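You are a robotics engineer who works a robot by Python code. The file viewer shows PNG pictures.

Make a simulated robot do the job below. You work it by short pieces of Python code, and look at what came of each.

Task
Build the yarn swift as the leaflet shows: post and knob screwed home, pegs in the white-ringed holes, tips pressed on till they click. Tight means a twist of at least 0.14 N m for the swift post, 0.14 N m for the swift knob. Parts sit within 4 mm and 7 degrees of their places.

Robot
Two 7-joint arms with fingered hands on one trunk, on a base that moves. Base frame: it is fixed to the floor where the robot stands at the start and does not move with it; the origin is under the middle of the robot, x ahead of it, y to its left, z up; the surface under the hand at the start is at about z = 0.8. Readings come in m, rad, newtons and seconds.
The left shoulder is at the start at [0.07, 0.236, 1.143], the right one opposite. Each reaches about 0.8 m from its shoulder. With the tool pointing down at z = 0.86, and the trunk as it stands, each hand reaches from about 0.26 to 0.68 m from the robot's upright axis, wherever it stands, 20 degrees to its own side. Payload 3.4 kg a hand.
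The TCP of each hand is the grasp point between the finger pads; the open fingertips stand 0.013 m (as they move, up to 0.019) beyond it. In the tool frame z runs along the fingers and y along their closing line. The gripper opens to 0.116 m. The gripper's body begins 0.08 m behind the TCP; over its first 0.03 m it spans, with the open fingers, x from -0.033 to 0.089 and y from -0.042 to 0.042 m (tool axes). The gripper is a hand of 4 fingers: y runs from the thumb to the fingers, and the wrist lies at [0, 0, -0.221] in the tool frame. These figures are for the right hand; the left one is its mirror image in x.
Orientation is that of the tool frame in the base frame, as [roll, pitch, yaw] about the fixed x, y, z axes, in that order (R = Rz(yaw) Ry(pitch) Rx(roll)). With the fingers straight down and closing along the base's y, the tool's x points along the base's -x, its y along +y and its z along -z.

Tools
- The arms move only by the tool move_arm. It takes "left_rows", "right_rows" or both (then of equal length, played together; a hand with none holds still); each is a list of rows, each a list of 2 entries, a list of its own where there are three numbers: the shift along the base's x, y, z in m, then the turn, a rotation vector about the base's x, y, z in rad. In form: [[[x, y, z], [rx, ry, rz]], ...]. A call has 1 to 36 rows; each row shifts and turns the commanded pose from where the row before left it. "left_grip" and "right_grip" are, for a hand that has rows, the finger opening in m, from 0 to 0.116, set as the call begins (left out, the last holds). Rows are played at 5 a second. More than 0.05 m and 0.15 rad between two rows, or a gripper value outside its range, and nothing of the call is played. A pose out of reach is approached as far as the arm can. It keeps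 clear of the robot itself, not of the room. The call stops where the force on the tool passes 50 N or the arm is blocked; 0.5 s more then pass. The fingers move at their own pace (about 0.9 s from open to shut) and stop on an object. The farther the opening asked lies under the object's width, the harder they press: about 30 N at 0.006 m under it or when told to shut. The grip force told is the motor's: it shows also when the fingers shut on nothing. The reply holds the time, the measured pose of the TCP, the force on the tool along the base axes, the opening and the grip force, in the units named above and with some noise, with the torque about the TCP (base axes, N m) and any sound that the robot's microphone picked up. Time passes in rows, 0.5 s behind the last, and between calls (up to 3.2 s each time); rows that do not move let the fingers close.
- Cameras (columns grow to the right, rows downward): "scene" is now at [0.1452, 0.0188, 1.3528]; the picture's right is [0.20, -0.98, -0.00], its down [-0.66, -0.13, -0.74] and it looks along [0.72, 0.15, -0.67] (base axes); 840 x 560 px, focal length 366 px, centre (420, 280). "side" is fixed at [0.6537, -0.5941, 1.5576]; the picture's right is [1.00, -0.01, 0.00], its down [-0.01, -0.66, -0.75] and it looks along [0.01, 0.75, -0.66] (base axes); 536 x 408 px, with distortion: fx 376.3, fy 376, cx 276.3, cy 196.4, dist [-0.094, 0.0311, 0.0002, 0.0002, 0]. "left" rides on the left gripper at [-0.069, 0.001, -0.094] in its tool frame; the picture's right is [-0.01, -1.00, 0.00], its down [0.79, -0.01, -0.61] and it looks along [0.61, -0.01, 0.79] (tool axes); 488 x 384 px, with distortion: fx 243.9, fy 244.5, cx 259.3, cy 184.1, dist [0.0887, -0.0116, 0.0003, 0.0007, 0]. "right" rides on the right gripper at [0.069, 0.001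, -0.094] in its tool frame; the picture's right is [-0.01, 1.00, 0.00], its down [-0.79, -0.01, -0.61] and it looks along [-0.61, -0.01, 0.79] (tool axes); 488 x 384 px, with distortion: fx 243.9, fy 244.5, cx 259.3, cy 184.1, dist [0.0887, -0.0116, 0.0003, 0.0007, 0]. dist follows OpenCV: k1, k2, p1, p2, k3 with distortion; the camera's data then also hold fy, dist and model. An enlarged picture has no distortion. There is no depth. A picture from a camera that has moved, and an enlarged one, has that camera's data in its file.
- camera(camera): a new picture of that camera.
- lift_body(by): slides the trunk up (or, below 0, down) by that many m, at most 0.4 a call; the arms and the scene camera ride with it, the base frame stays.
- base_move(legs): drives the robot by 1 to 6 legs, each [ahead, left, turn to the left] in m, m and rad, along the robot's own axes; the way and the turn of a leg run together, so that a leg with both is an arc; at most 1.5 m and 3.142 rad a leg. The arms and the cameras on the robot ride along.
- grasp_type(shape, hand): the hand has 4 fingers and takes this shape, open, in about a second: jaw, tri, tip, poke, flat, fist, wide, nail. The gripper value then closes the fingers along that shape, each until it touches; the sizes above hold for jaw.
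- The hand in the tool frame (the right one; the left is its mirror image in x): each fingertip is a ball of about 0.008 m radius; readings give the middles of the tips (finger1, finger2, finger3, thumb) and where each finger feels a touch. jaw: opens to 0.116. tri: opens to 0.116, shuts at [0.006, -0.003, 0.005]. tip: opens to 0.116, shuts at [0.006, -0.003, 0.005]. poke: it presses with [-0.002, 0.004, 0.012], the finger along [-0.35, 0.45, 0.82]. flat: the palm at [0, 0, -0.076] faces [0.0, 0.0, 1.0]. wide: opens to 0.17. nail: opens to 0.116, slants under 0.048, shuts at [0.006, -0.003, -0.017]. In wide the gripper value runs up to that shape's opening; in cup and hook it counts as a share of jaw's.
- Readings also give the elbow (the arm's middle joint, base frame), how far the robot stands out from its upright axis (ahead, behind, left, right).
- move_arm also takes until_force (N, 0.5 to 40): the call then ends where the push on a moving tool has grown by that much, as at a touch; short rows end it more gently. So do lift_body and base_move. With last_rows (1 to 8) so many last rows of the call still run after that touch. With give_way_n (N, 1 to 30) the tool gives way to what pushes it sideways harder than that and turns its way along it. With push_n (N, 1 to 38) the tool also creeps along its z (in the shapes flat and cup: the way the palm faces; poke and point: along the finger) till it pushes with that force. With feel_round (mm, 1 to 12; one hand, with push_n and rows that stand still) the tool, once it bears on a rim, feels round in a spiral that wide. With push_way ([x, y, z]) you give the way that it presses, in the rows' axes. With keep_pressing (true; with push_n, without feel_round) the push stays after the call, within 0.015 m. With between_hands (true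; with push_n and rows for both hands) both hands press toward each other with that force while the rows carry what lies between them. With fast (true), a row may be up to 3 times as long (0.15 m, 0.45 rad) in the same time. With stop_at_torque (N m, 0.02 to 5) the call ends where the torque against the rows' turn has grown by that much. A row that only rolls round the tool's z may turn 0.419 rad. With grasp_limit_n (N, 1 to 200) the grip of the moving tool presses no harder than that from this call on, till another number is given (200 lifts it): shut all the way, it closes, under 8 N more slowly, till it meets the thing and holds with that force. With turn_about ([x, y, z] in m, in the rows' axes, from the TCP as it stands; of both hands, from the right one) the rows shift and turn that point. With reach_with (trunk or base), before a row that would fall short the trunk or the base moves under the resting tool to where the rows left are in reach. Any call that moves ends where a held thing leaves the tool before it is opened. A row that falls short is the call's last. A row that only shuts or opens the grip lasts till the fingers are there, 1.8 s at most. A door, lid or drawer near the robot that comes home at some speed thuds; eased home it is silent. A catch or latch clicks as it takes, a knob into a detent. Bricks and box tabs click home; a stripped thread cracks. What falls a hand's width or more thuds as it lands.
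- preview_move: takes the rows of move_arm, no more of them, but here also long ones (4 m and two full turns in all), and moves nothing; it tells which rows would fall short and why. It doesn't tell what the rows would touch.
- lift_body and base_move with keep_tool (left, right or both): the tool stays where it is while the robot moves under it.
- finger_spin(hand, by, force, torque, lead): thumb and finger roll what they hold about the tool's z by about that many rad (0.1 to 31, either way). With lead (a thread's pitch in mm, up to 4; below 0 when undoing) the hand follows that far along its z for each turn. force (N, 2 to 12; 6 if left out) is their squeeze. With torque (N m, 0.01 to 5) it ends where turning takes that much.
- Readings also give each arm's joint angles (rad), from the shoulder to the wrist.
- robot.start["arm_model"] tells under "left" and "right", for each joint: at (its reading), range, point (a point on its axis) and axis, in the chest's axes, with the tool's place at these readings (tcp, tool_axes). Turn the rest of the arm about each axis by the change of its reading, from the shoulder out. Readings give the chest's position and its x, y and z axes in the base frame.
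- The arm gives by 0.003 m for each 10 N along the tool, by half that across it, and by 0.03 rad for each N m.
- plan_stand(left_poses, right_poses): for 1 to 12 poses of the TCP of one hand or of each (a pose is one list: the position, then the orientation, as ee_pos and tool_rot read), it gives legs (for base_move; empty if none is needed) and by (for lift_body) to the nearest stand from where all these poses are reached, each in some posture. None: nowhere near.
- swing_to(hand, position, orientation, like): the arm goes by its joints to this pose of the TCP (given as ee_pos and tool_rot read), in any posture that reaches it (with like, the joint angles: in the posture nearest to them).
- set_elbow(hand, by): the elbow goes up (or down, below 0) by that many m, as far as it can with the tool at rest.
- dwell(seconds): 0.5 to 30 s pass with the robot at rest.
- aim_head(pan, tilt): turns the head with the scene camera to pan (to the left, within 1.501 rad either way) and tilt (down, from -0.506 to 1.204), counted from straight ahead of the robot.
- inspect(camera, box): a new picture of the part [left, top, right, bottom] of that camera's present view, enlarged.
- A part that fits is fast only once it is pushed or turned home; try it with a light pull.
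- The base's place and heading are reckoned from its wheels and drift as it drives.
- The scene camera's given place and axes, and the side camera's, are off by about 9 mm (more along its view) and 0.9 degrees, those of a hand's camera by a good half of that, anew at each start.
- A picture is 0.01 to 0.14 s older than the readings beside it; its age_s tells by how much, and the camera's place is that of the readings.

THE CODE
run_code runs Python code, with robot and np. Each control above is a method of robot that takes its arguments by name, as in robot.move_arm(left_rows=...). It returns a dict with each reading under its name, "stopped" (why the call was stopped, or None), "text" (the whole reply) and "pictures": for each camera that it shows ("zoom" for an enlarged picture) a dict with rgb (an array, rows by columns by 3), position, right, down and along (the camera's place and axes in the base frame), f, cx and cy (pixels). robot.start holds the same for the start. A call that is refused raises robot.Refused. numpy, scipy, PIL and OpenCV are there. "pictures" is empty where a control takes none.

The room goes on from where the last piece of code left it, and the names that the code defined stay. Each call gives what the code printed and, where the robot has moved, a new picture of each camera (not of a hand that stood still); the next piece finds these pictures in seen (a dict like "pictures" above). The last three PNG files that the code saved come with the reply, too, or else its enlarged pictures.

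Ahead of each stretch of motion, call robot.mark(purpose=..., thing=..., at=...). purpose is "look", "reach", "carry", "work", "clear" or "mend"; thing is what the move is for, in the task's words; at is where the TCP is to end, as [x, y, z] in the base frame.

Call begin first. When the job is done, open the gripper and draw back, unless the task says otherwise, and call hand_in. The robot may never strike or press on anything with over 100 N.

Request:
begin()

```text
The code runs in /workdir/runs/start0.
clock: 0.0
left_ee_pos: [0.3696, 0.1825, 1.1163]
left_tool_rot: [-3.141, 0.001, -3.139]
left_wrist_force: [-0.9, -0.4, 0.1]
left_moment: [0.02, 0.02, 0.02]
left_finger_gap: 0.1159
left_finger_force: 0.1
left_shape: jaw
left_fingertips: [[-0.0196, 0.0655, 0.0052], [0.0183, 0.0657, 0.0051], [0.0186, -0.0666, 0.0053], [-0.0192, -0.0664, 0.0052]]
left_joint angles: [1.838, 0.89, -1.215, 2.014, -1.148, 1.988, -0.325]
left_elbow: [0.2536, 0.4311, 1.2052]
right_ee_pos: [0.5492, -0.15, 1.0656]
right_tool_rot: [3.141, 0.001, 3.14]
right_wrist_force: [-0.4, -1.0, 0.1]
right_moment: [-0.03, -0.02, 0.01]
right_finger_gap: 0.116
right_finger_force: 0.1
right_shape: jaw
right_fingertips: [[0.0188, 0.0658, 0.0039], [-0.0185, 0.0667, 0.0052], [-0.0193, -0.0663, 0.0047], [0.0194, -0.0652, 0.005]]
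right_joint angles: [1.613, 0.431, -1.15, 1.232, -1.688, 1.993, 2.356]
right_elbow: [0.3271, -0.3243, 1.1646]
trunk travel left (down, up): [-0.65, 0.29]
robot x, y, heading: [0.0003, -0.0023, -0.003]
stands out: [0.599, 0.263, 0.502, 0.402]
chest position: [0.0027, 0.0005, 1.1433]
chest axes: [[1.0, 0.0, -0.003], [0.0, 1.0, -0.0003], [0.003, 0.0003, 1.0]]
head pan, tilt: [0.199, 0.737]
at 0 s; pictures: scene, right, left, side
```

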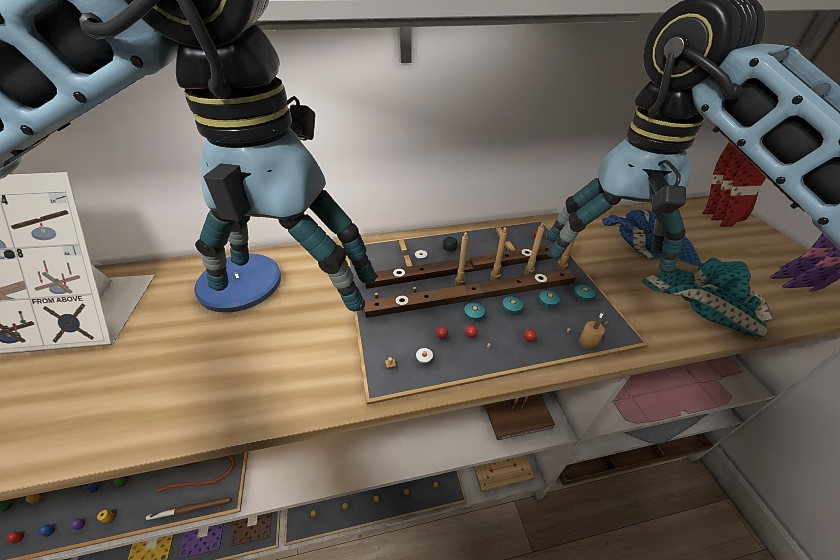

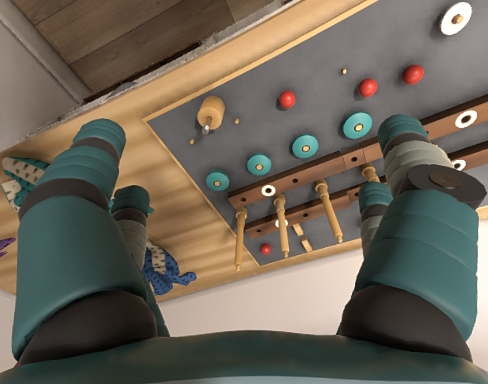

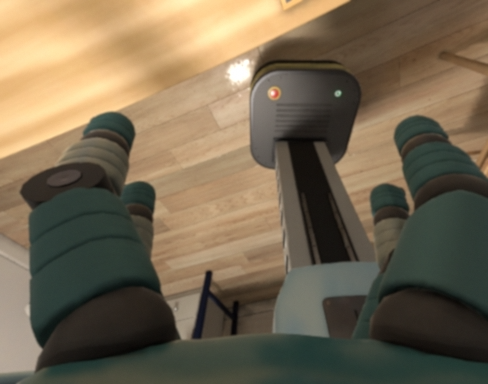

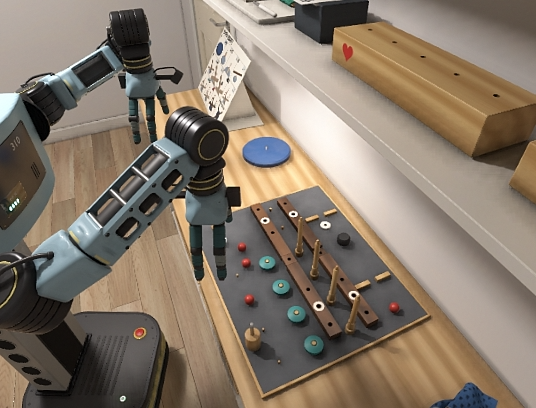

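```python
import os
from PIL import Image
print(robot.start.keys())
print(robot.start["arm_model"])
for k,v in robot.start["pictures"].items():
    print(k,{a:b for a,b in v.items() if a!='rgb'})
r=robot.inspect(camera="scene",box=[340,210,660,410]); 
Image.fromarray(r["pictures"]["zoom"]["rgb"]).save("z1.png")
print({a:b for a,b in r["pictures"]["zoom"].items() if a!='rgb'}, r["pictures"]["zoom"]["rgb"].shape)
r=robot.inspect(camera="side",box=[180,10,290,140]); 
Image.fromarray(r["pictures"]["zoom"]["rgb"]).save("z2.png")
r=robot.inspect(camera="side",box=[200,170,440,400]); 
Image.fromarray(r["pictures"]["zoom"]["rgb"]).save("z3.png")
```

```text
dict_keys(['stopped', 'text', 'clock', 'left_ee_pos', 'left_tool_rot', 'left_wrist_force', 'left_moment', 'left_finger_gap', 'left_finger_force', 'left_shape', 'left_fingertips', 'left_joint angles', 'left_elbow', 'right_ee_pos', 'right_tool_rot', 'right_wrist_force', 'right_moment', 'right_finger_gap', 'right_finger_force', 'right_shape', 'right_fingertips', 'right_joint angles', 'right_elbow', 'trunk travel left (down, up)', 'robot x, y, heading', 'stands out', 'chest position', 'chest axes', 'head pan, tilt', 'pictures', 'arm_model'])
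{'left': {'at': [1.83748, 0.89029, -1.21388, 2.01341, -1.14843, 1.9888, -0.32463], 'range': [[-1.15192, 2.96706], [-0.40143, 2.56563], [-2.56563, 2.56563], [0.03491, 2.51327], [-2.86234, 2.86234], [-2.00713, 2.00713], [-3.00197, 3.00197]], 'point': [[0.0665, 0.1688, 0.0004], [0.0665, 0.2357, 0.0004], [0.1163, 0.2995, 0.0141], [0.2499, 0.4314, 0.0615], [0.3013, 0.3602, 0.1119], [0.3612, 0.1815, 0.196], [0.3615, 0.1815, 0.141]], 'axis': [[0.0, -1.0, -0.0003], [-0.2664, -0.0003, 0.9639], [-0.6064, -0.7772, -0.1679], [0.5113, -0.2195, -0.8309], [-0.2906, 0.8657, -0.4075], [0.9473, 0.3203, 0.005], [-0.0053, 0.0001, 1.0]], 'slides': [False, False, False, False, False, False, False], 'tcp': [0.3624, 0.1815, -0.0254], 'tool_axes': [[-1.0, -0.0015, -0.0053], [-0.0015, 1.0, -0.0001], [0.0053, -0.0001, -1.0]]}, 'right': {'at': [1.61216, 0.4311, -1.15087, 1.23308, -1.68861, 1.99264, 2.35602], 'range': [[-1.15192, 2.96706], [-0.40143, 2.56563], [-2.56563, 2.56563], [0.03491, 2.51327], [-2.86234, 2.86234], [-2.00713, 2.00713], [-3.00197, 3.00197]], 'point': [[0.0665, -0.1696, 0.0002], [0.0665, -0.2365, 0.0002], [0.141, -0.2708, 0.0035], [0.3252, -0.327, 0.0234], [0.4088, -0.2836, 0.0606], [0.5416, -0.1507, 0.146], [0.5419, -0.1506, 0.091]], 'axis': [[0.0, -1.0, -0.0003], [0.0443, 0.0003, -0.999], [0.9076, -0.4178, 0.0402], [-0.2106, -0.3706, 0.9046], [0.6433, 0.6442, 0.4137], [-0.7062, 0.708, -0.0043], [0.0063, 0.0003, -1.0]], 'slides': [False, False, False, False, False, False, False], 'tcp': [0.5429, -0.1506, -0.0754], 'tool_axes': [[-1.0, 0.0012, -0.0063], [0.0012, 1.0, 0.0003], [0.0063, 0.0003, -1.0]]}}
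scene {'position': array([0.1452, 0.0188, 1.3528]), 'right': array([ 1.971e-01, -9.804e-01, -3.000e-04]), 'down': array([-0.6611, -0.1327, -0.7385]), 'along': array([ 0.724 ,  0.1457, -0.6742]), 'f': 365.8, 'cx': 420.0, 'cy': 280.0, 'age_s': 0.023}
right {'position': array([ 0.4794, -0.1493,  1.1599]), 'right': array([ 9.800e-03,  9.999e-01, -7.000e-04]), 'down': array([ 0.7946, -0.0074,  0.6071]), 'along': array([ 0.6071, -0.0065, -0.7946]), 'f': 243.9, 'cx': 259.3, 'cy': 184.1, 'fy': 244.5, 'dist': array([ 0.0887, -0.0116,  0.0003,  0.0007,  0.    ]), 'model': 'radial', 'age_s': 0.032}
left {'position': array([0.4386, 0.182 , 1.21  ]), 'right': array([ 0.0098, -0.9999,  0.0022]), 'down': array([-0.795 , -0.0065,  0.6067]), 'along': array([-0.6066, -0.0078, -0.795 ]), 'f': 243.9, 'cx': 259.3, 'cy': 184.1, 'fy': 244.5, 'dist': array([ 0.0887, -0.0116,  0.0003,  0.0007,  0.    ]), 'model': 'radial', 'age_s': 0.023}
side {'position': array([ 0.6537, -0.5941,  1.5576]), 'right': array([ 0.9999, -0.0134,  0.    ]), 'down': array([-0.0088, -0.6568, -0.754 ]), 'along': array([ 0.0101,  0.7539, -0.6569]), 'f': 376.3, 'cx': 276.3, 'cy': 196.4, 'fy': 376.0, 'dist': array([-0.094 ,  0.0311,  0.0002,  0.0002,  0.    ]), 'model': 'radial', 'age_s': 0.06}
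{'position': array([0.1452, 0.0188, 1.3528]), 'right': array([ 1.971e-01, -9.804e-01, -3.000e-04]), 'down': array([-0.6611, -0.1327, -0.7385]), 'along': array([ 0.724 ,  0.1457, -0.6742]), 'f': 960.3, 'cx': 210.0, 'cy': 201.2, 'age_s': 0.023} (560, 840, 3)
at 0 s; pictures: z1.png, z2.png, z3.png
```

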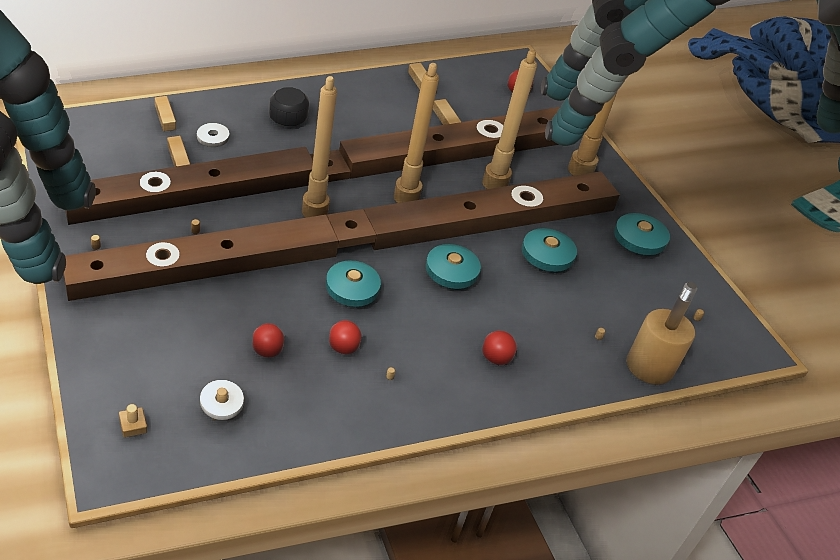

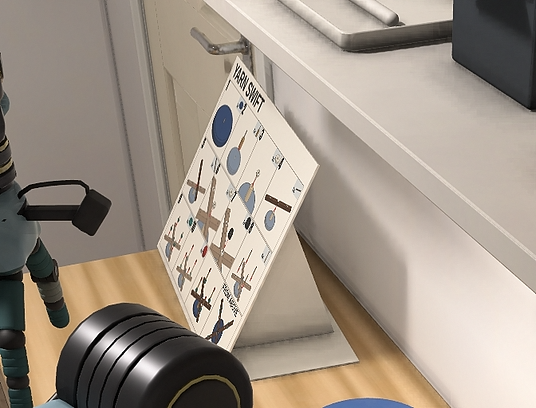

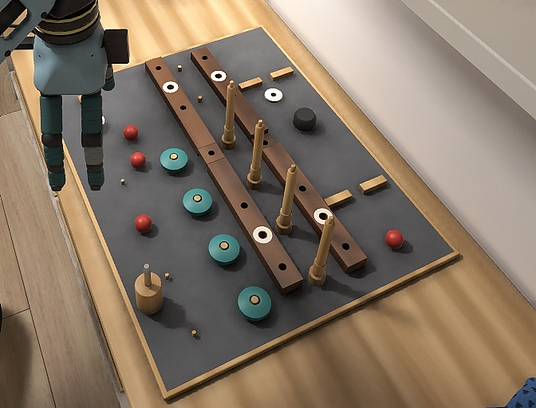

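```python
robot.mark(purpose="look",thing="leaflet",at=[0.3696, 0.1825, 1.1163])
r=robot.aim_head(pan=0.95,tilt=0.6)
print(r["text"])
```

```text
clock: 1.5
left_ee_pos: [0.3693, 0.1825, 1.1162]
left_tool_rot: [-3.14, -0.001, -3.139]
left_wrist_force: [0.3, -0.1, -1.3]
left_moment: [-0.04, 0.01, 0.01]
left_finger_gap: 0.1159
left_finger_force: 0.1
left_shape: jaw
left_fingertips: [[-0.0196, 0.0655, 0.0052], [0.0183, 0.0657, 0.0051], [0.0186, -0.0666, 0.0053], [-0.0192, -0.0664, 0.0052]]
left_joint angles: [1.838, 0.89, -1.213, 2.014, -1.147, 1.99, -0.325]
left_elbow: [0.2536, 0.4311, 1.2052]
right_ee_pos: [0.5489, -0.1499, 1.0654]
right_tool_rot: [3.141, 0.001, 3.14]
right_wrist_force: [0.0, 0.4, 0.6]
right_moment: [0.01, 0.0, 0.03]
right_finger_gap: 0.116
right_finger_force: 0.0
right_shape: jaw
right_fingertips: [[0.0188, 0.0658, 0.0039], [-0.0185, 0.0667, 0.0052], [-0.0193, -0.0663, 0.0047], [0.0194, -0.0652, 0.005]]
right_joint angles: [1.611, 0.431, -1.152, 1.234, -1.688, 1.993, 2.356]
right_elbow: [0.3271, -0.3243, 1.1646]
trunk travel left (down, up): [-0.65, 0.29]
robot x, y, heading: [0.0003, -0.0023, -0.003]
stands out: [0.599, 0.263, 0.502, 0.402]
chest position: [0.0027, 0.0005, 1.1433]
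chest axes: [[1.0, 0.0, -0.003], [0.0, 1.0, -0.0004], [0.003, 0.0004, 1.0]]
head pan, tilt: [0.948, 0.6]
at 2 s; pictures: scene, side
```

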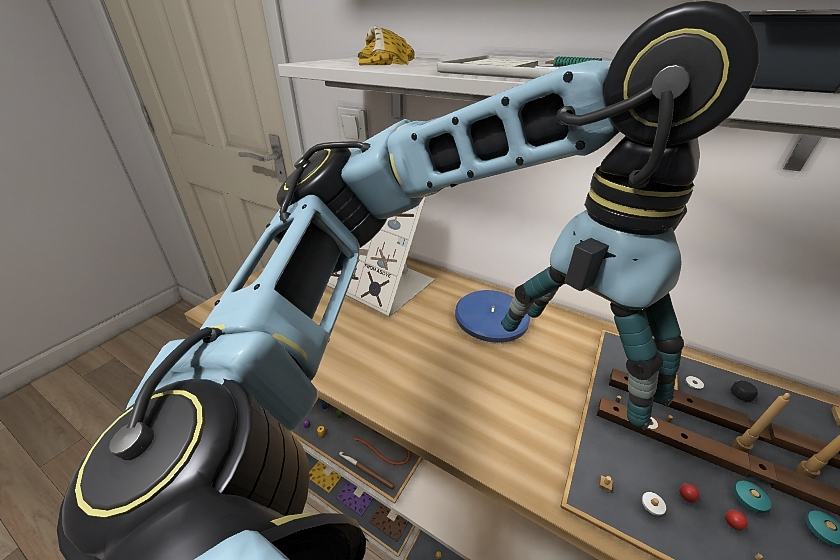

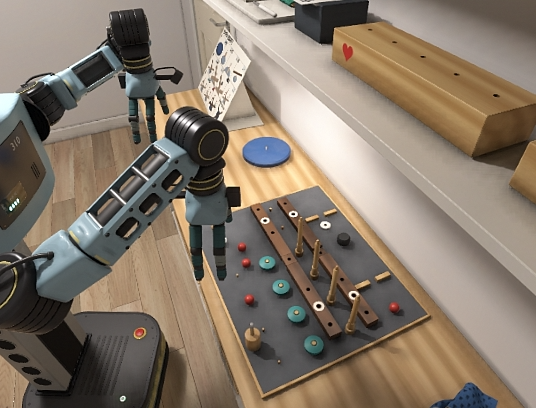

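```python
import cv2
print({a:b for a,b in seen['scene'].items() if a!='rgb'})
def zoom(cam,box,name=None):
    r=robot.inspect(camera=cam,box=[int(b) for b in box]); p=r["pictures"]["zoom"]
    if name: Image.fromarray(p["rgb"]).save(name)
    return p
p=zoom("side",[195,22,255,127],"z1.png")
print(p['rgb'].shape,p['f'])
a=zoom("side",[195,22,255,67],"z2.png")
print(a['rgb'].shape,a['f'])
b=zoom("scene",[330,180,450,330],"z3.png")
```

```text
{'position': array([0.1118, 0.0809, 1.366 ]), 'right': array([ 0.8123, -0.5833, -0.0022]), 'down': array([-0.3322, -0.4594, -0.8238]), 'along': array([ 0.4795,  0.6699, -0.5669]), 'f': 365.8, 'cx': 420.0, 'cy': 280.0, 'age_s': 0.03}
(408, 536, 3) 1408.5
(408, 536, 3) 3216.6
at 2 s; pictures: z1.png, z2.png, z3.png
```

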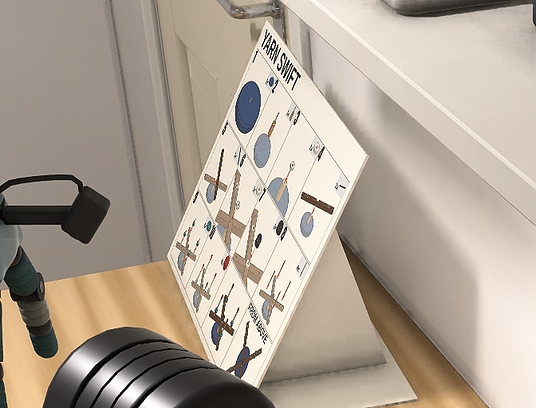

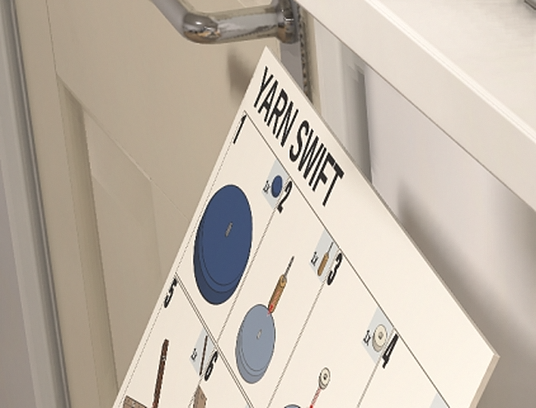

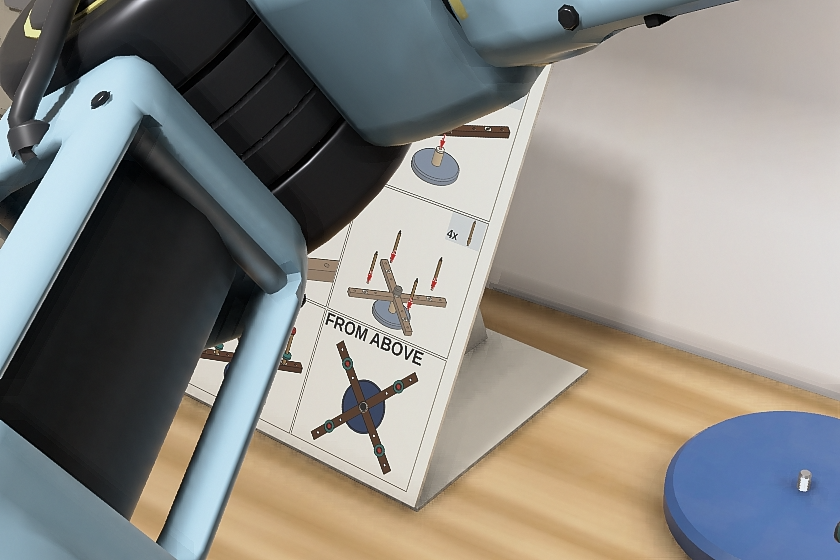

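```python
def ray(p,u,v):
    x=(u-p['cx'])/p['f']; y=(v-p['cy'])/p.get('fy',p['f'])
    if 'dist' in p and p['dist'] is not None:
        K=np.array([[p['f'],0,p['cx']],[0,p['fy'],p['cy']],[0,0,1]])
        x,y=cv2.undistortPoints(np.array([[[u,v]]],float),K,np.array(p['dist']))[0,0]
    d=np.array(p['along'])+x*np.array(p['right'])+y*np.array(p['down'])
    return d/np.linalg.norm(d)
def proj(p,X):
    X=np.asarray(X,float); d=X-np.array(p['position'])
    z=d@np.array(p['along']); x=d@np.array(p['right'])/z; y=d@np.array(p['down'])/z
    if 'dist' in p and p['dist'] is not None:
        k1,k2,p1,p2,k3=p['dist']; r2=x*x+y*y; s=1+k1*r2+k2*r2*r2
        x,y=x*s+2*p1*x*y+p2*(r2+2*x*x), y*s+p1*(r2+2*y*y)+2*p2*x*y
    return np.stack([p['cx']+p['f']*x,p['cy']+p.get('fy',p['f'])*y],-1)
def onz(p,u,v,z):
    d=ray(p,u,v); o=np.array(p['position']); return o+d*(z-o[2])/d[2]
def tri(obs):
    A=np.zeros((3,3));b=np.zeros(3)
    for p,u,v in obs:
        d=ray(p,u,v);M=np.eye(3)-np.outer(d,d);A+=M;b+=M@np.array(p['position'])
    X=np.linalg.solve(A,b)
    return X,[float(np.linalg.norm(np.cross(X-np.array(p['position']),ray(p,u,v)))) for p,u,v in obs]
np.set_printoptions(precision=4,suppress=True,linewidth=160)
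# corners in zoom p
cs=[(265,18),(366,155),(255,402),(166,259)]
dirs=np.array([ray(p,*c) for c in cs])
tiles=[zoom("side",b) for b in ([190,22,260,72],[190,52,260,102],[190,80,260,130])]
print([t['f'] for t in tiles])
W,H=1400,1300
Hm=cv2.getPerspectiveTransform(np.float32([[0,0],[W,0],[W,H],[0,H]]),np.float32(cs))
uu,vv=np.meshgrid(np.arange(W),np.arange(H))
q=np.stack([uu,vv,np.ones_like(uu)],-1)@Hm.T; q=q[...,:2]/q[...,2:]
D=np.array(p['along'])+((q[...,0]-p['cx'])/p['f'])[...,None]*np.array(p['right'])+((q[...,1]-p['cy'])/p['f'])[...,None]*np.array(p['down'])
acc=np.zeros((H,W,3));n=np.zeros((H,W,1))
for t in tiles:
    uv=proj(t,np.array(t['position'])+D).astype(np.float32)
    im=cv2.remap(t['rgb'],uv[...,0],uv[...,1],cv2.INTER_CUBIC)
    m=((uv[...,0]>2)&(uv[...,0]<533)&(uv[...,1]>2)&(uv[...,1]<405))[...,None]
    acc+=im*m;n+=m
Image.fromarray((acc/np.maximum(n,1)).astype(np.uint8)).save("leaf.png")
```

```text
[2800.5, 2818.0, 2832.1]
at 2 s; pictures: leaf.png
```

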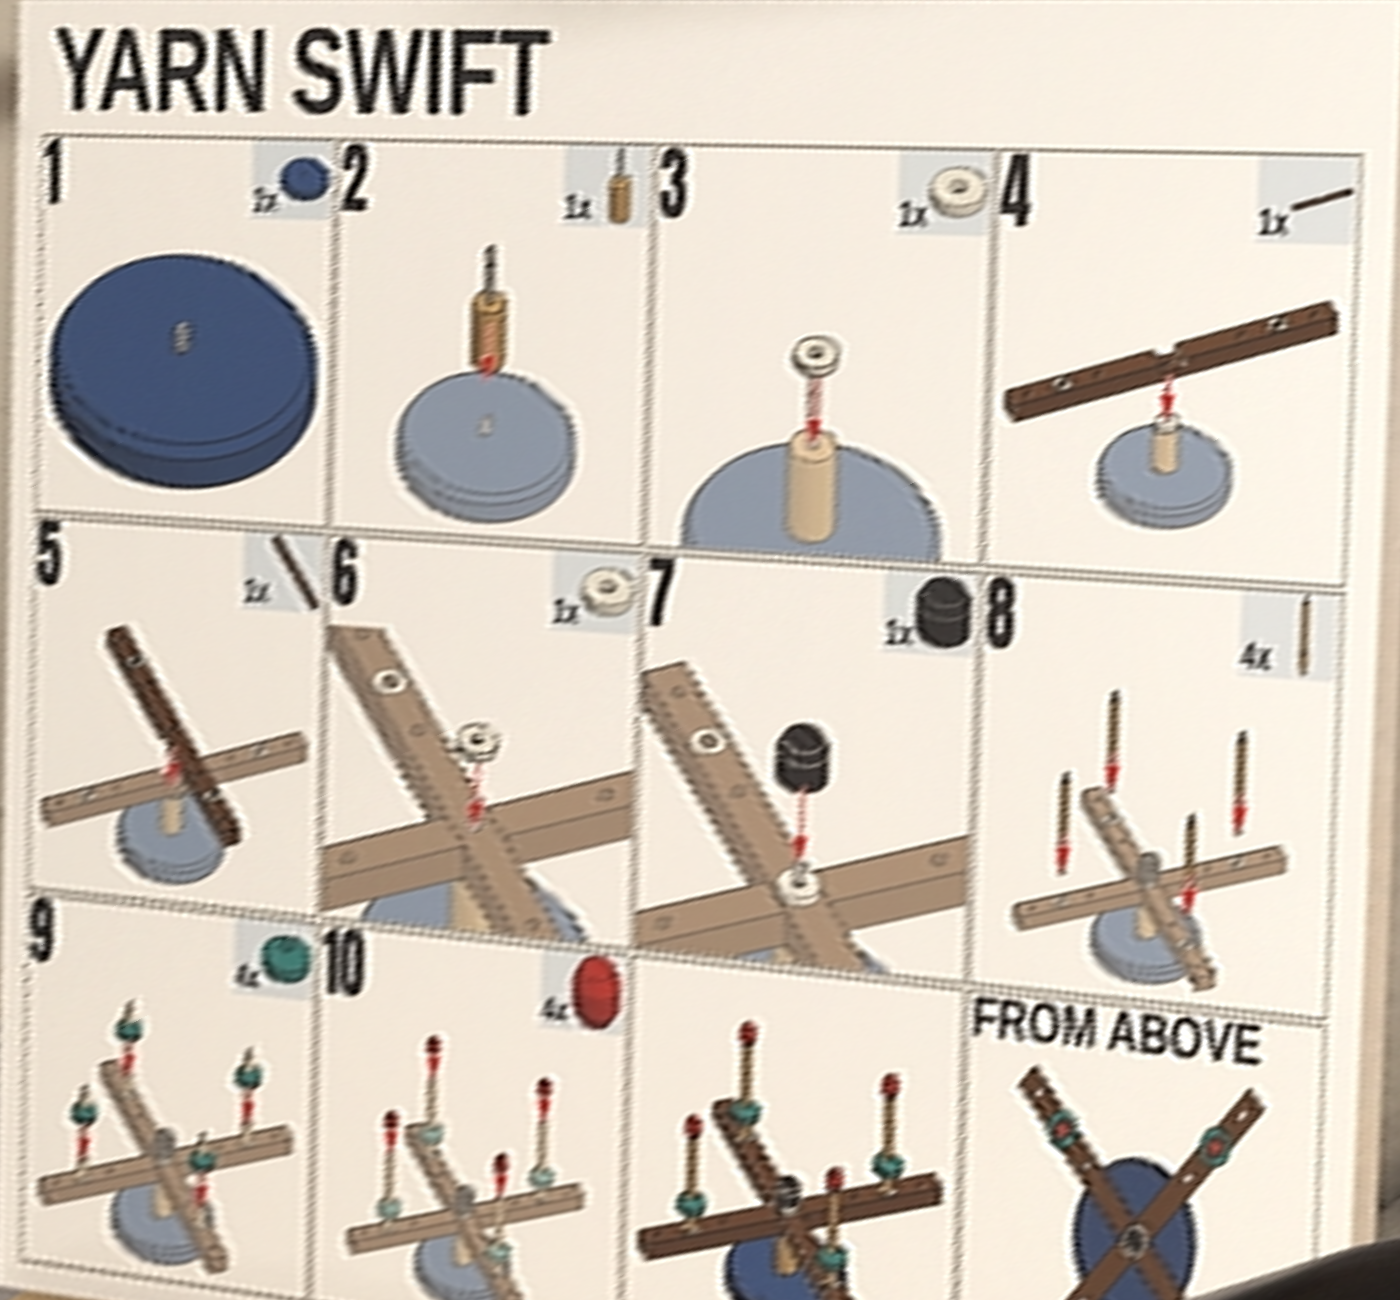

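```python
S0=robot.start['pictures']
Z={}
Z['s_base']=zoom("side",[225,120,314,188],"z1.png")
Z['s_post']=zoom("side",[220,305,309,373],"z2.png")
Z['s_far']=zoom("side",[280,190,369,258],"z3.png")
Z['h1_base']=zoom("scene",[425,268,565,361])
Z['h1_tray']=zoom("scene",[560,330,840,560])
```

```text
at 2 s; pictures: z1.png, z2.png, z3.png
```

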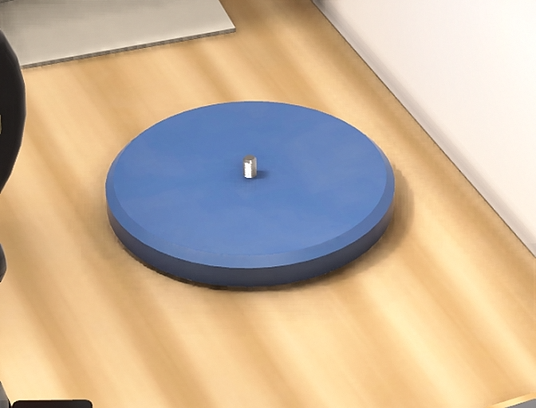

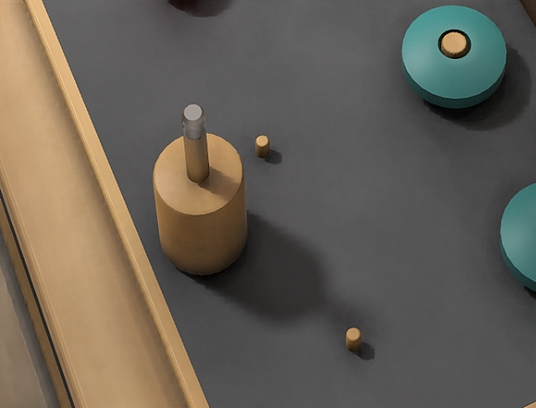

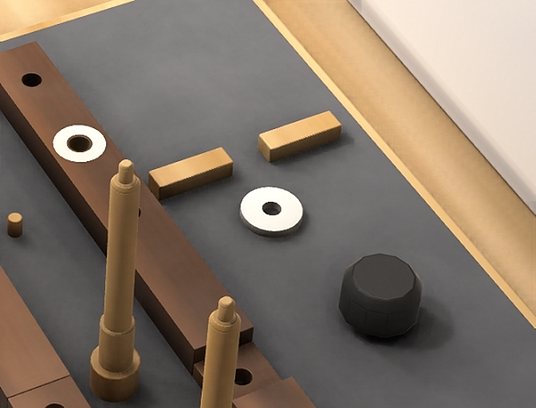

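```python
Image.fromarray(Z['h1_tray']['rgb']).save('z1.png')
Z['r_a']=zoom("right",[170,80,330,206],"z2.png")
Z['r_b']=zoom("right",[200,150,370,284],"z3.png")
```

```text
at 2 s; pictures: z1.png, z2.png, z3.png
```

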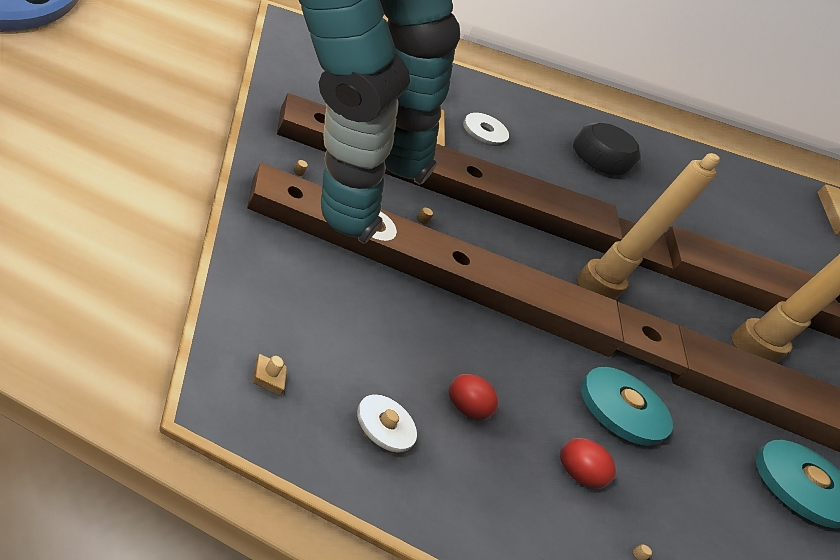

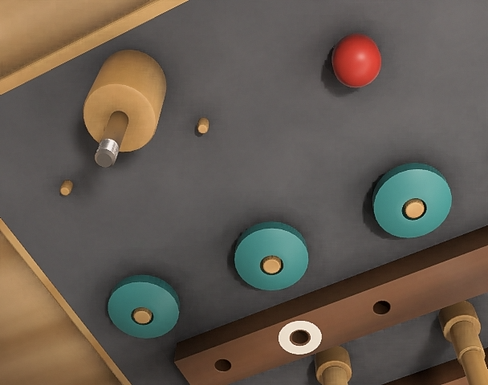

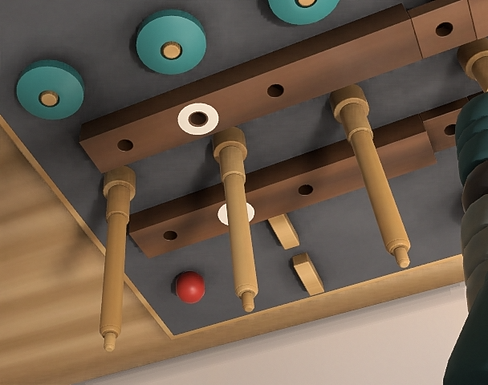

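```python
sc,sd,rh=S0['scene'],S0['side'],S0['right']
H1=seen['scene']
pts={
 'stud':[(sc,237,273),(sd,266.5,146),(H1,493,308)],
 'post_top':[(sc,602,315),(sd,252,324),(rh,205,131)],
 'knob':[(sc,450,242),(sd,343,236),(H1,744,388)],
 'washer_far':[(sc,421,254),(sd,325,225),(H1,695,382)],
 'washer_near':[(sc,424,353),(rh,457,19),(H1,655,502)],
 'tip_far':[(sd,394,307),(rh,266,250)],
 'tip3':[(sc,530,336),(sd,249,299),(rh,287,100)],
 'trayNL':[(sc,367,403),(H1,561,504)],
 'trayNR':[(sc,647,345),(sd,264,398),(rh,142,119)],
 'trayFR':[(sd,431,317),(rh,259,266)],
 'trayFL':[(sd,318,185),(H1,603,330)],
 'ringNR':[(sc,541,278),(sd,319,306),(rh,268,190)],
 'ringNL':[(sc,402,300),(sd,265,221),(rh,466,119)],
 'ringFL':[(sc,399,272),(sd,294,214)],
 'shelf_corner':[(H1,279,66)],
}
for k,o in pts.items():
    if len(o)>1:
        X,e=tri(o); print(k,X,np.round(e,4))
print('table edge',[onz(sc,*uv,0.8) for uv in [(0,492),(420,410),(790,335)]])
print('table edge side',[onz(sd,*uv,0.8) for uv in [(172,205),(246,400)]])
print('wall side',[onz(sd,*uv,0.8) for uv in [(278,122),(314,163),(480,370)]])
print('wall scene',[onz(sc,*uv,0.8) for uv in [(90,270),(300,245),(500,220)]])
print('leaflet', [onz(sc,*uv,0.8) for uv in [(110,345),(155,276)]],[onz(sd,*uv,0.8) for uv in [(264,125),(225,131)]])
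```

```text
stud [0.6367 0.5164 0.8328] [0.0081 0.0068 0.0047]
post_top [ 0.6106 -0.2081  0.8909] [0.0085 0.0008 0.0085]
knob [0.8429 0.0882 0.8288] [0.0069 0.0063 0.0047]
washer_far [0.8038 0.1487 0.8127] [0.0074 0.0086 0.0039]
washer_near [0.5223 0.0845 0.8153] [0.0105 0.0144 0.0051]
tip_far [ 0.9227 -0.1367  0.8217] [0.0037 0.0037]
tip3 [ 0.5988 -0.1039  0.8208] [0.0105 0.001  0.0097]
trayNL [0.4468 0.1741 0.7604] [0.0021 0.0021]
trayNR [ 0.6324 -0.3178  0.8082] [0.0096 0.0021 0.0096]
trayFR [ 1.0089 -0.1531  0.8022] [0.0035 0.0035]
trayFL [0.8019 0.3373 0.8005] [0.0063 0.0063]
ringNR [ 0.756  -0.1283  0.8265] [0.0116 0.0009 0.0109]
ringNL [0.6347 0.1478 0.822 ] [0.0129 0.0025 0.0112]
ringFL [0.7169 0.1765 0.828 ] [0.007 0.007]
table edge [array([0.2027, 0.6181, 0.8   ]), array([0.4338, 0.077 , 0.8   ]), array([ 0.725 , -0.5906,  0.8   ])]
table edge side [array([0.3511, 0.2402, 0.8   ]), array([ 0.5991, -0.3197,  0.8   ])]
wall side [array([0.6782, 0.7269, 0.8   ]), array([0.7966, 0.4476, 0.8   ]), array([ 1.0775, -0.2749,  0.8   ])]
wall scene [array([0.6223, 0.893 , 0.8   ]), array([0.8072, 0.4585, 0.8   ]), array([ 1.0202, -0.0281,  0.8   ])]
leaflet [array([0.4469, 0.6731, 0.8   ]), array([0.6337, 0.7306, 0.8   ])] [array([0.6227, 0.7043, 0.8   ]), array([0.4729, 0.6618, 0.8   ])]
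at 2 s; pictures: none, as the robot has not moved
```

```python
Image.fromarray(cv2.resize(sd['rgb'],None,fx=2.5,fy=2.5,interpolation=cv2.INTER_CUBIC)).save('z1.png')
Z['h1_shelf']=zoom("scene",[260,10,500,170],"z2.png")
Z['h1_shelf2']=zoom("scene",[660,0,840,200],"z3.png")
```

```text
at 2 s; pictures: z1.png, z2.png, z3.png
```

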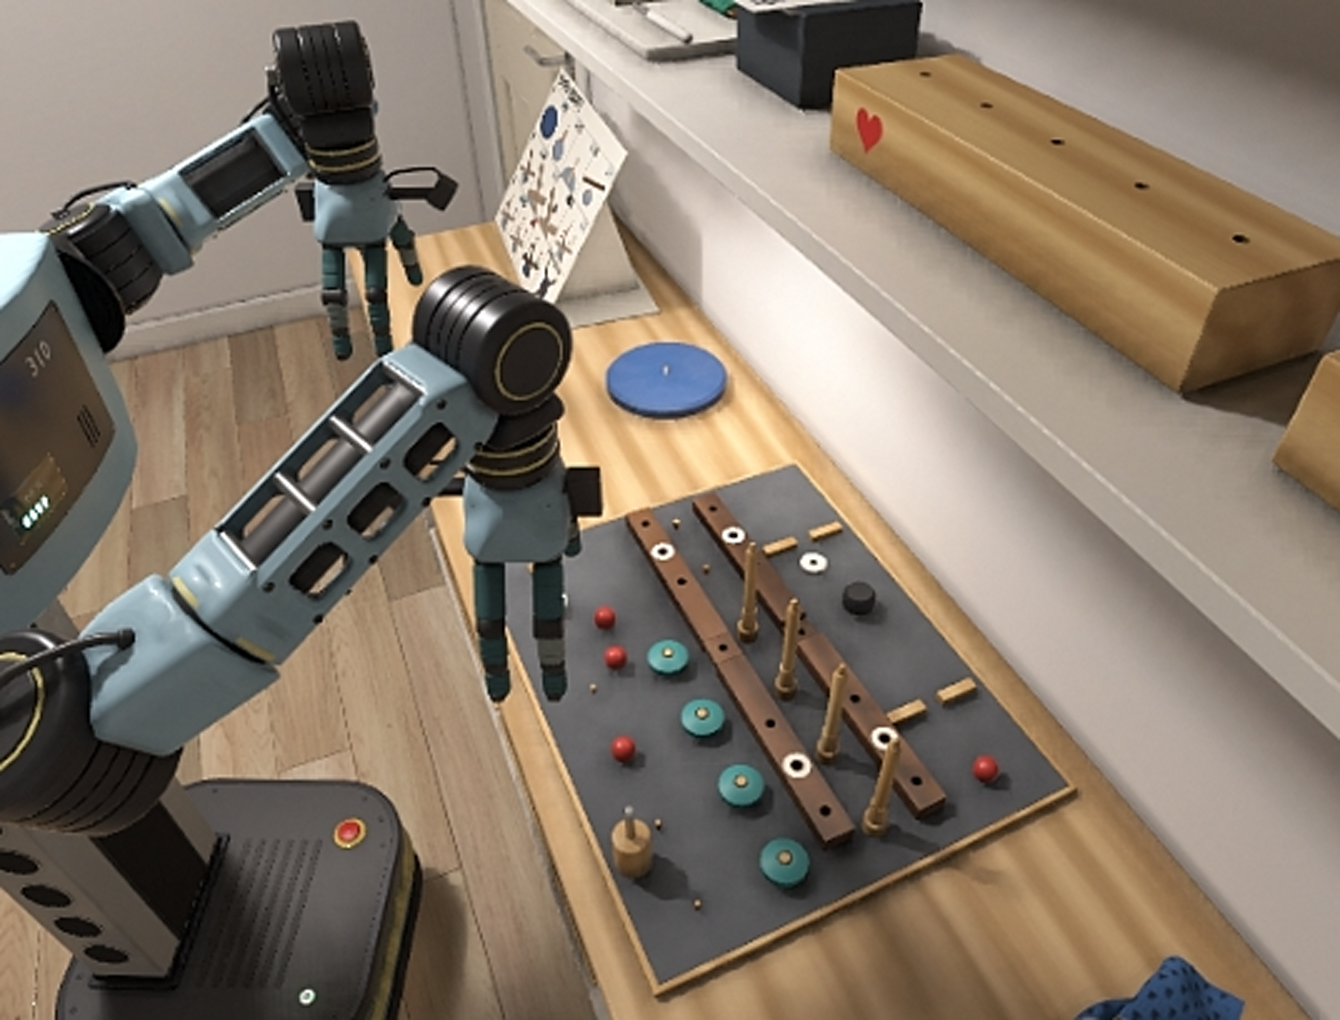

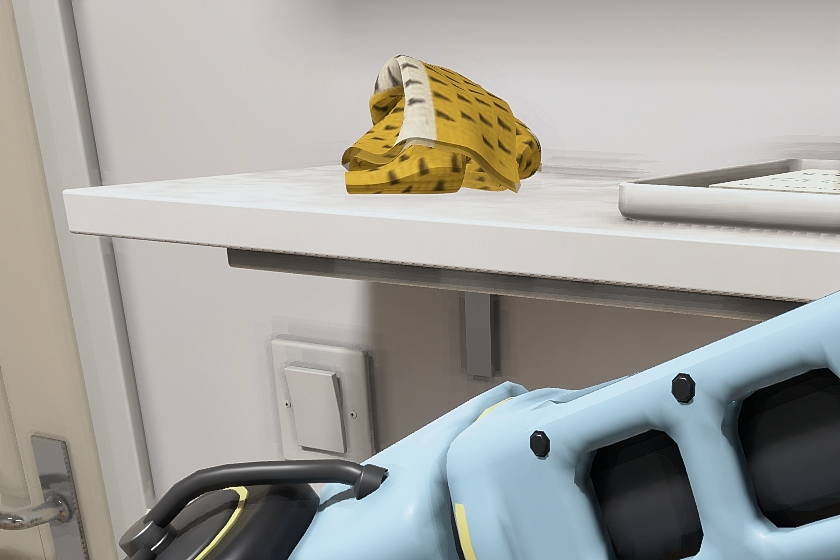

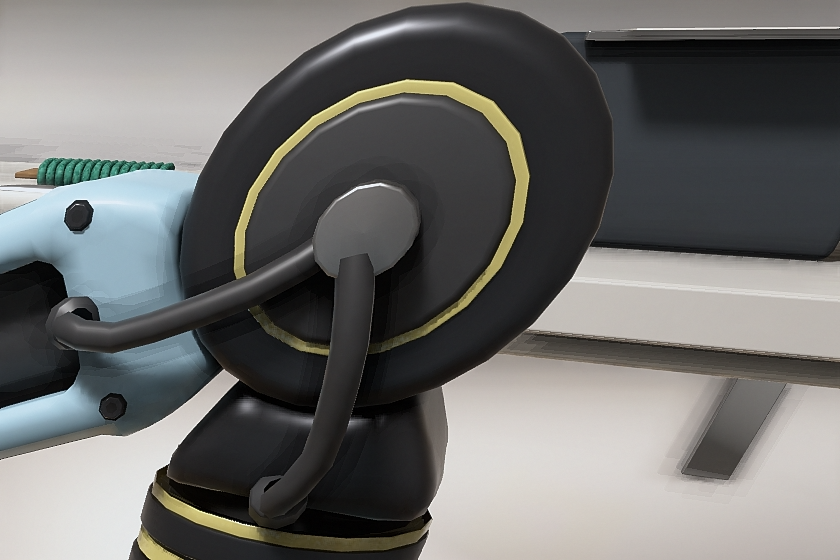

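```python
nv=np.array([np.cos(0.408),np.sin(0.408),0]); tv=np.array([-nv[1],nv[0],0])
def line_nz(obs):
    # line along tv; solve for (n,z)
    A=[];b=[]
    for p,u,v in obs:
        d=ray(p,u,v);o=np.array(p['position'])
        dn,dz=d@nv,d[2]; nn=np.array([-dz,dn]);nn/=np.linalg.norm(nn)
        A.append(nn);b.append(nn@np.array([o@nv,o[2]]))
    A=np.array(A);b=np.array(b);x=np.linalg.lstsq(A,b,rcond=None)[0];return x,A@x-b
print('shelf top front edge',line_nz([(Z['h1_shelf'],65,190),(Z['h1_shelf'],800,248),(Z['h1_shelf2'],830,296),(sd,1340/2.5,630/2.5),(sd,900/2.5,293/2.5),(sd,600/2.5,68/2.5)]))
print('shelf bottom front edge',line_nz([(Z['h1_shelf'],70,231),(Z['h1_shelf'],800,299),(Z['h1_shelf2'],830,357),(sd,1340/2.5,662/2.5),(sd,900/2.5,312/2.5)]))
X,e=tri([(sc,406,62),(Z['h1_shelf2'],706,477)]);print('bracket foot',X,e,X@nv)
# wall: shelf's back edge
for uv in [(330,165),(650,178)]:
    for z in (1.28,1.29,1.3):
        X=onz(Z['h1_shelf'],*uv,z);print(X,X@nv)
print('table back',line_nz([(sd,278,122),(sd,314,163),(sd,480,370),(sc,90,270),(sc,300,245),(sc,500,220)]))
print(robot.plan_stand(right_poses=[[0.61,-0.208,0.85,np.pi,0,np.pi+0.408]]))
```

```text
shelf top front edge (array([0.648, 1.31 ]), array([-0.0041,  0.0011,  0.0036, -0.0078, -0.0004,  0.0076]))
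shelf bottom front edge (array([0.665 , 1.2896]), array([-0.0039,  0.0003,  0.0038, -0.0038,  0.0036]))
bracket foot [0.9201 0.203  1.1851] [0.004388427389274132, 0.004388427389273861] 0.9251345044038388
[0.8247 1.4835 1.28  ] 1.3455822377259783
[0.7418 1.3204 1.29  ] 1.2047845440366591
[0.6589 1.1573 1.3   ] 1.06398685034734
[0.9716 1.1377 1.28  ] 1.3433066651801924
[0.8717 1.0148 1.29  ] 1.2027735729496856
[0.7717 0.8919 1.3   ] 1.0622404807191788
table back (array([0.8735, 0.8365]), array([-0.009 , -0.0073,  0.0152, -0.0001,  0.0013,  0.    ]))
{'stopped': None, 'text': 'legs: [[0.15, 0.0, 0.0]]\nby: 0.0', 'legs': [[0.15, 0.0, 0.0]], 'by': 0.0, 'pictures': {}}
at 2 s; pictures: scene, side
```

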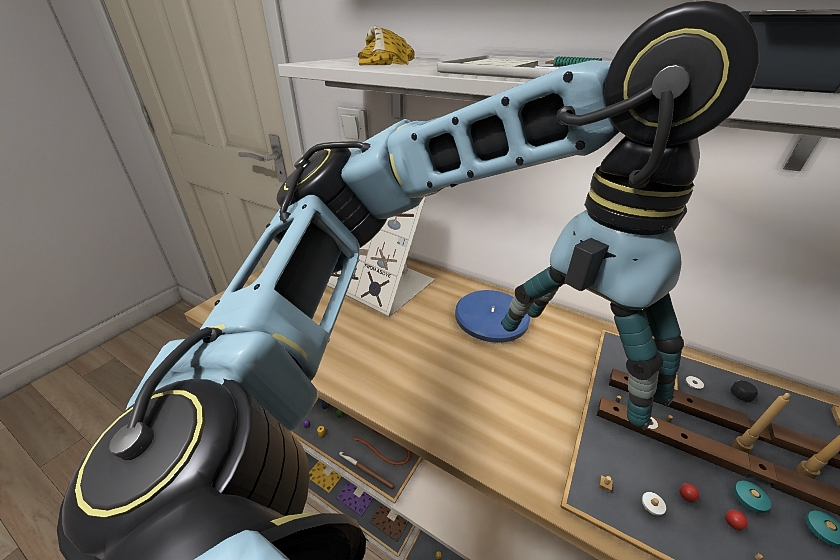

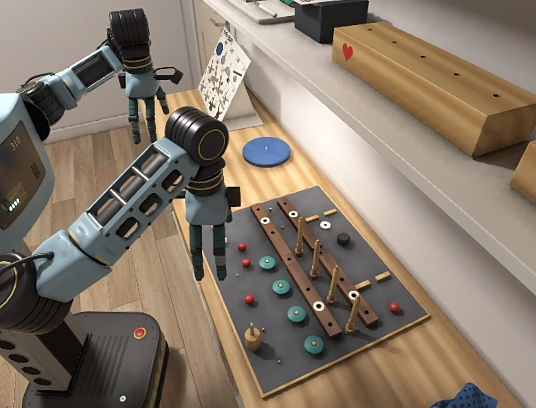

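```python
import time
lh=S0['left']
def nt(X): X=np.asarray(X); return np.array([X@nv,X@tv,X[2]])
X,e=tri([(lh,274,93),(sd,349/2.5,832/2.5)]);print('estop',X,e)
X,e=tri([(lh,338,93),(sd,307/2.5,996/2.5)]);print('led',X,e)
for z in (0.22,0.26):
    print(z,[onz(lh,*uv,z) for uv in [(305,68),(262,75),(251,110),(252,150),(350,78),(358,110),(353,145)]])
    print(z,[onz(sd,u/2.5,v/2.5,z) for u,v in [(200,780),(330,783),(380,795),(400,840),(385,940),(360,1010)]])
Z['l_base']=zoom("left",[220,30,400,180],"z1.png")
Z['s_rb']=zoom("side",[100,280,280,408],"z2.png")
Image.fromarray(cv2.resize(sc['rgb'][330:560,0:840],None,fx=2,fy=2,interpolation=cv2.INTER_CUBIC)).save('z3.png')
```

```text
estop [0.1456 0.1213 0.2558] [0.0005768622583352144, 0.0005768622583351171]
led [ 0.1458 -0.1199  0.2552] [0.0014272867365842407, 0.001427286736584304]
0.22 [array([0.2224, 0.0091, 0.22  ]), array([0.1985, 0.1674, 0.22  ]), array([0.0661, 0.2103, 0.22  ]), array([-0.1199,  0.2079,  0.22  ]), array([ 0.1871, -0.1638,  0.22  ]), array([ 0.0659, -0.2264,  0.22  ]), array([-0.0928, -0.2465,  0.22  ])]
0.22 [array([-0.1397,  0.2305,  0.22  ]), array([0.0795, 0.2275, 0.22  ]), array([0.1667, 0.2063, 0.22  ]), array([0.2154, 0.1281, 0.22  ]), array([ 0.2254, -0.0277,  0.22  ]), array([ 0.2115, -0.1244,  0.22  ])]
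0.26 [array([0.2311, 0.0161, 0.26  ]), array([0.2082, 0.1679, 0.26  ]), array([0.0811, 0.2092, 0.26  ]), array([-0.0973,  0.2068,  0.26  ]), array([ 0.1972, -0.1499,  0.26  ]), array([ 0.0809, -0.2099,  0.26  ]), array([-0.0713, -0.2292,  0.26  ])]
0.26 [array([-0.116 ,  0.2058,  0.26  ]), array([0.0967, 0.203 , 0.26  ]), array([0.1813, 0.1823, 0.26  ]), array([0.2285, 0.1065, 0.26  ]), array([ 0.2382, -0.0447,  0.26  ]), array([ 0.2248, -0.1384,  0.26  ])]
at 2 s; pictures: z1.png, z2.png, z3.png
```

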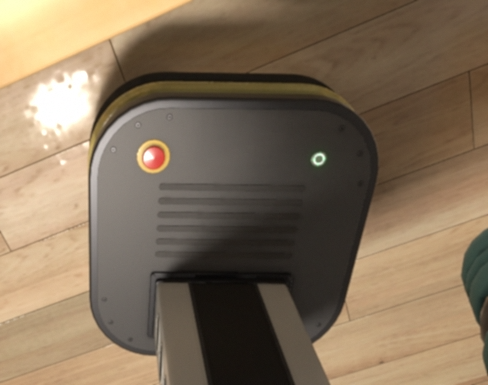

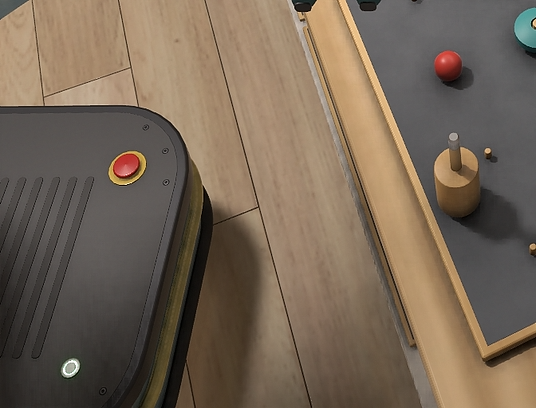

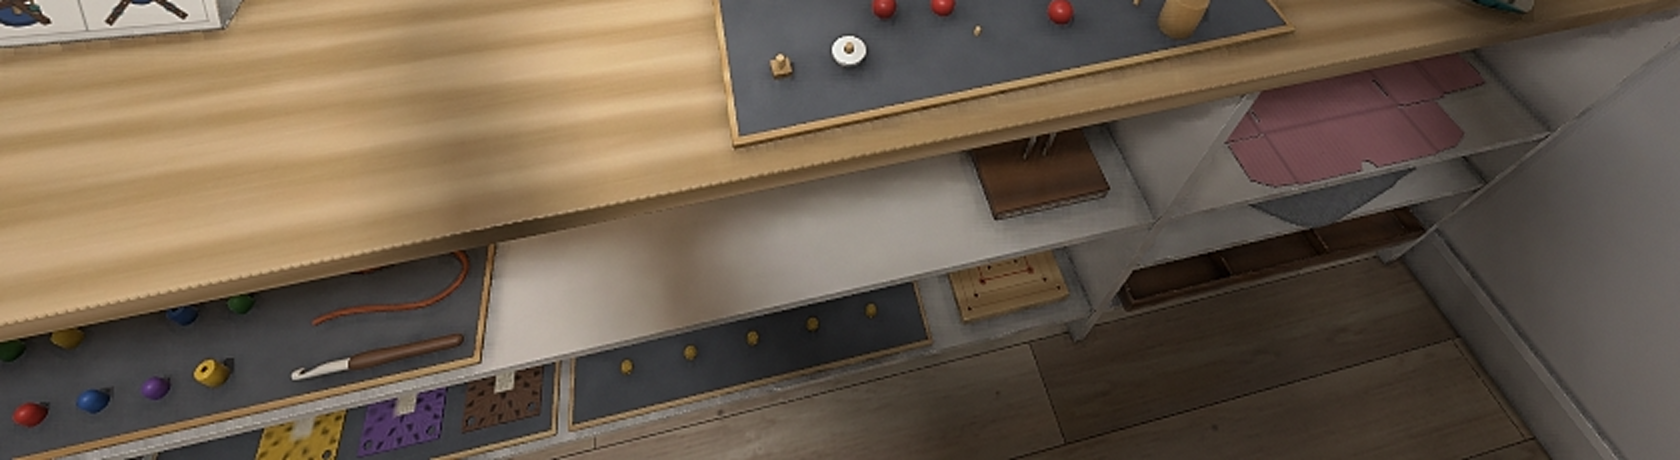

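```python
print('divider foot',nt(onz(sc,540,499,0)),nt(onz(sc,697,460,0)))
def size(p,px,X):
    return px*((np.asarray(X)-p['position'])@p['along'])/p['f']
print('base dia',size(Z['s_base'],289,[0.637,0.516,0.815]), 'stud',size(Z['s_base'],13,[0.637,0.516,0.815]))
print('post dia',size(Z['s_post'],91,[0.61,-0.208,0.855]),'spindle',size(Z['s_post'],21,[0.61,-0.208,0.88]))
print('washer',size(Z['s_far'],63,[0.80,0.148,0.81]),'knob',size(Z['s_far'],83,[0.843,0.088,0.82]),'peg',size(Z['s_far'],29,[0.73,0.04,0.88]))
Image.fromarray(Z['h1_base']['rgb']).save('z1.png')
Z['s_pegs']=zoom("side",[300,255,389,340],"z2.png")
Z['h1_peg']=zoom("scene",[700,365,840,458],"z3.png")
```

```text
divider foot [ 0.4549 -0.5133  0.    ] [ 0.454  -1.1158  0.    ]
base dia 0.1707457298452206 stud 0.007680603764663902
post dia 0.031683086354378824 spindle 0.007151847833734495
washer 0.02956369658771578 knob 0.03704721641464829 peg 0.01195150887193898
at 2 s; pictures: z1.png, z2.png, z3.png
```

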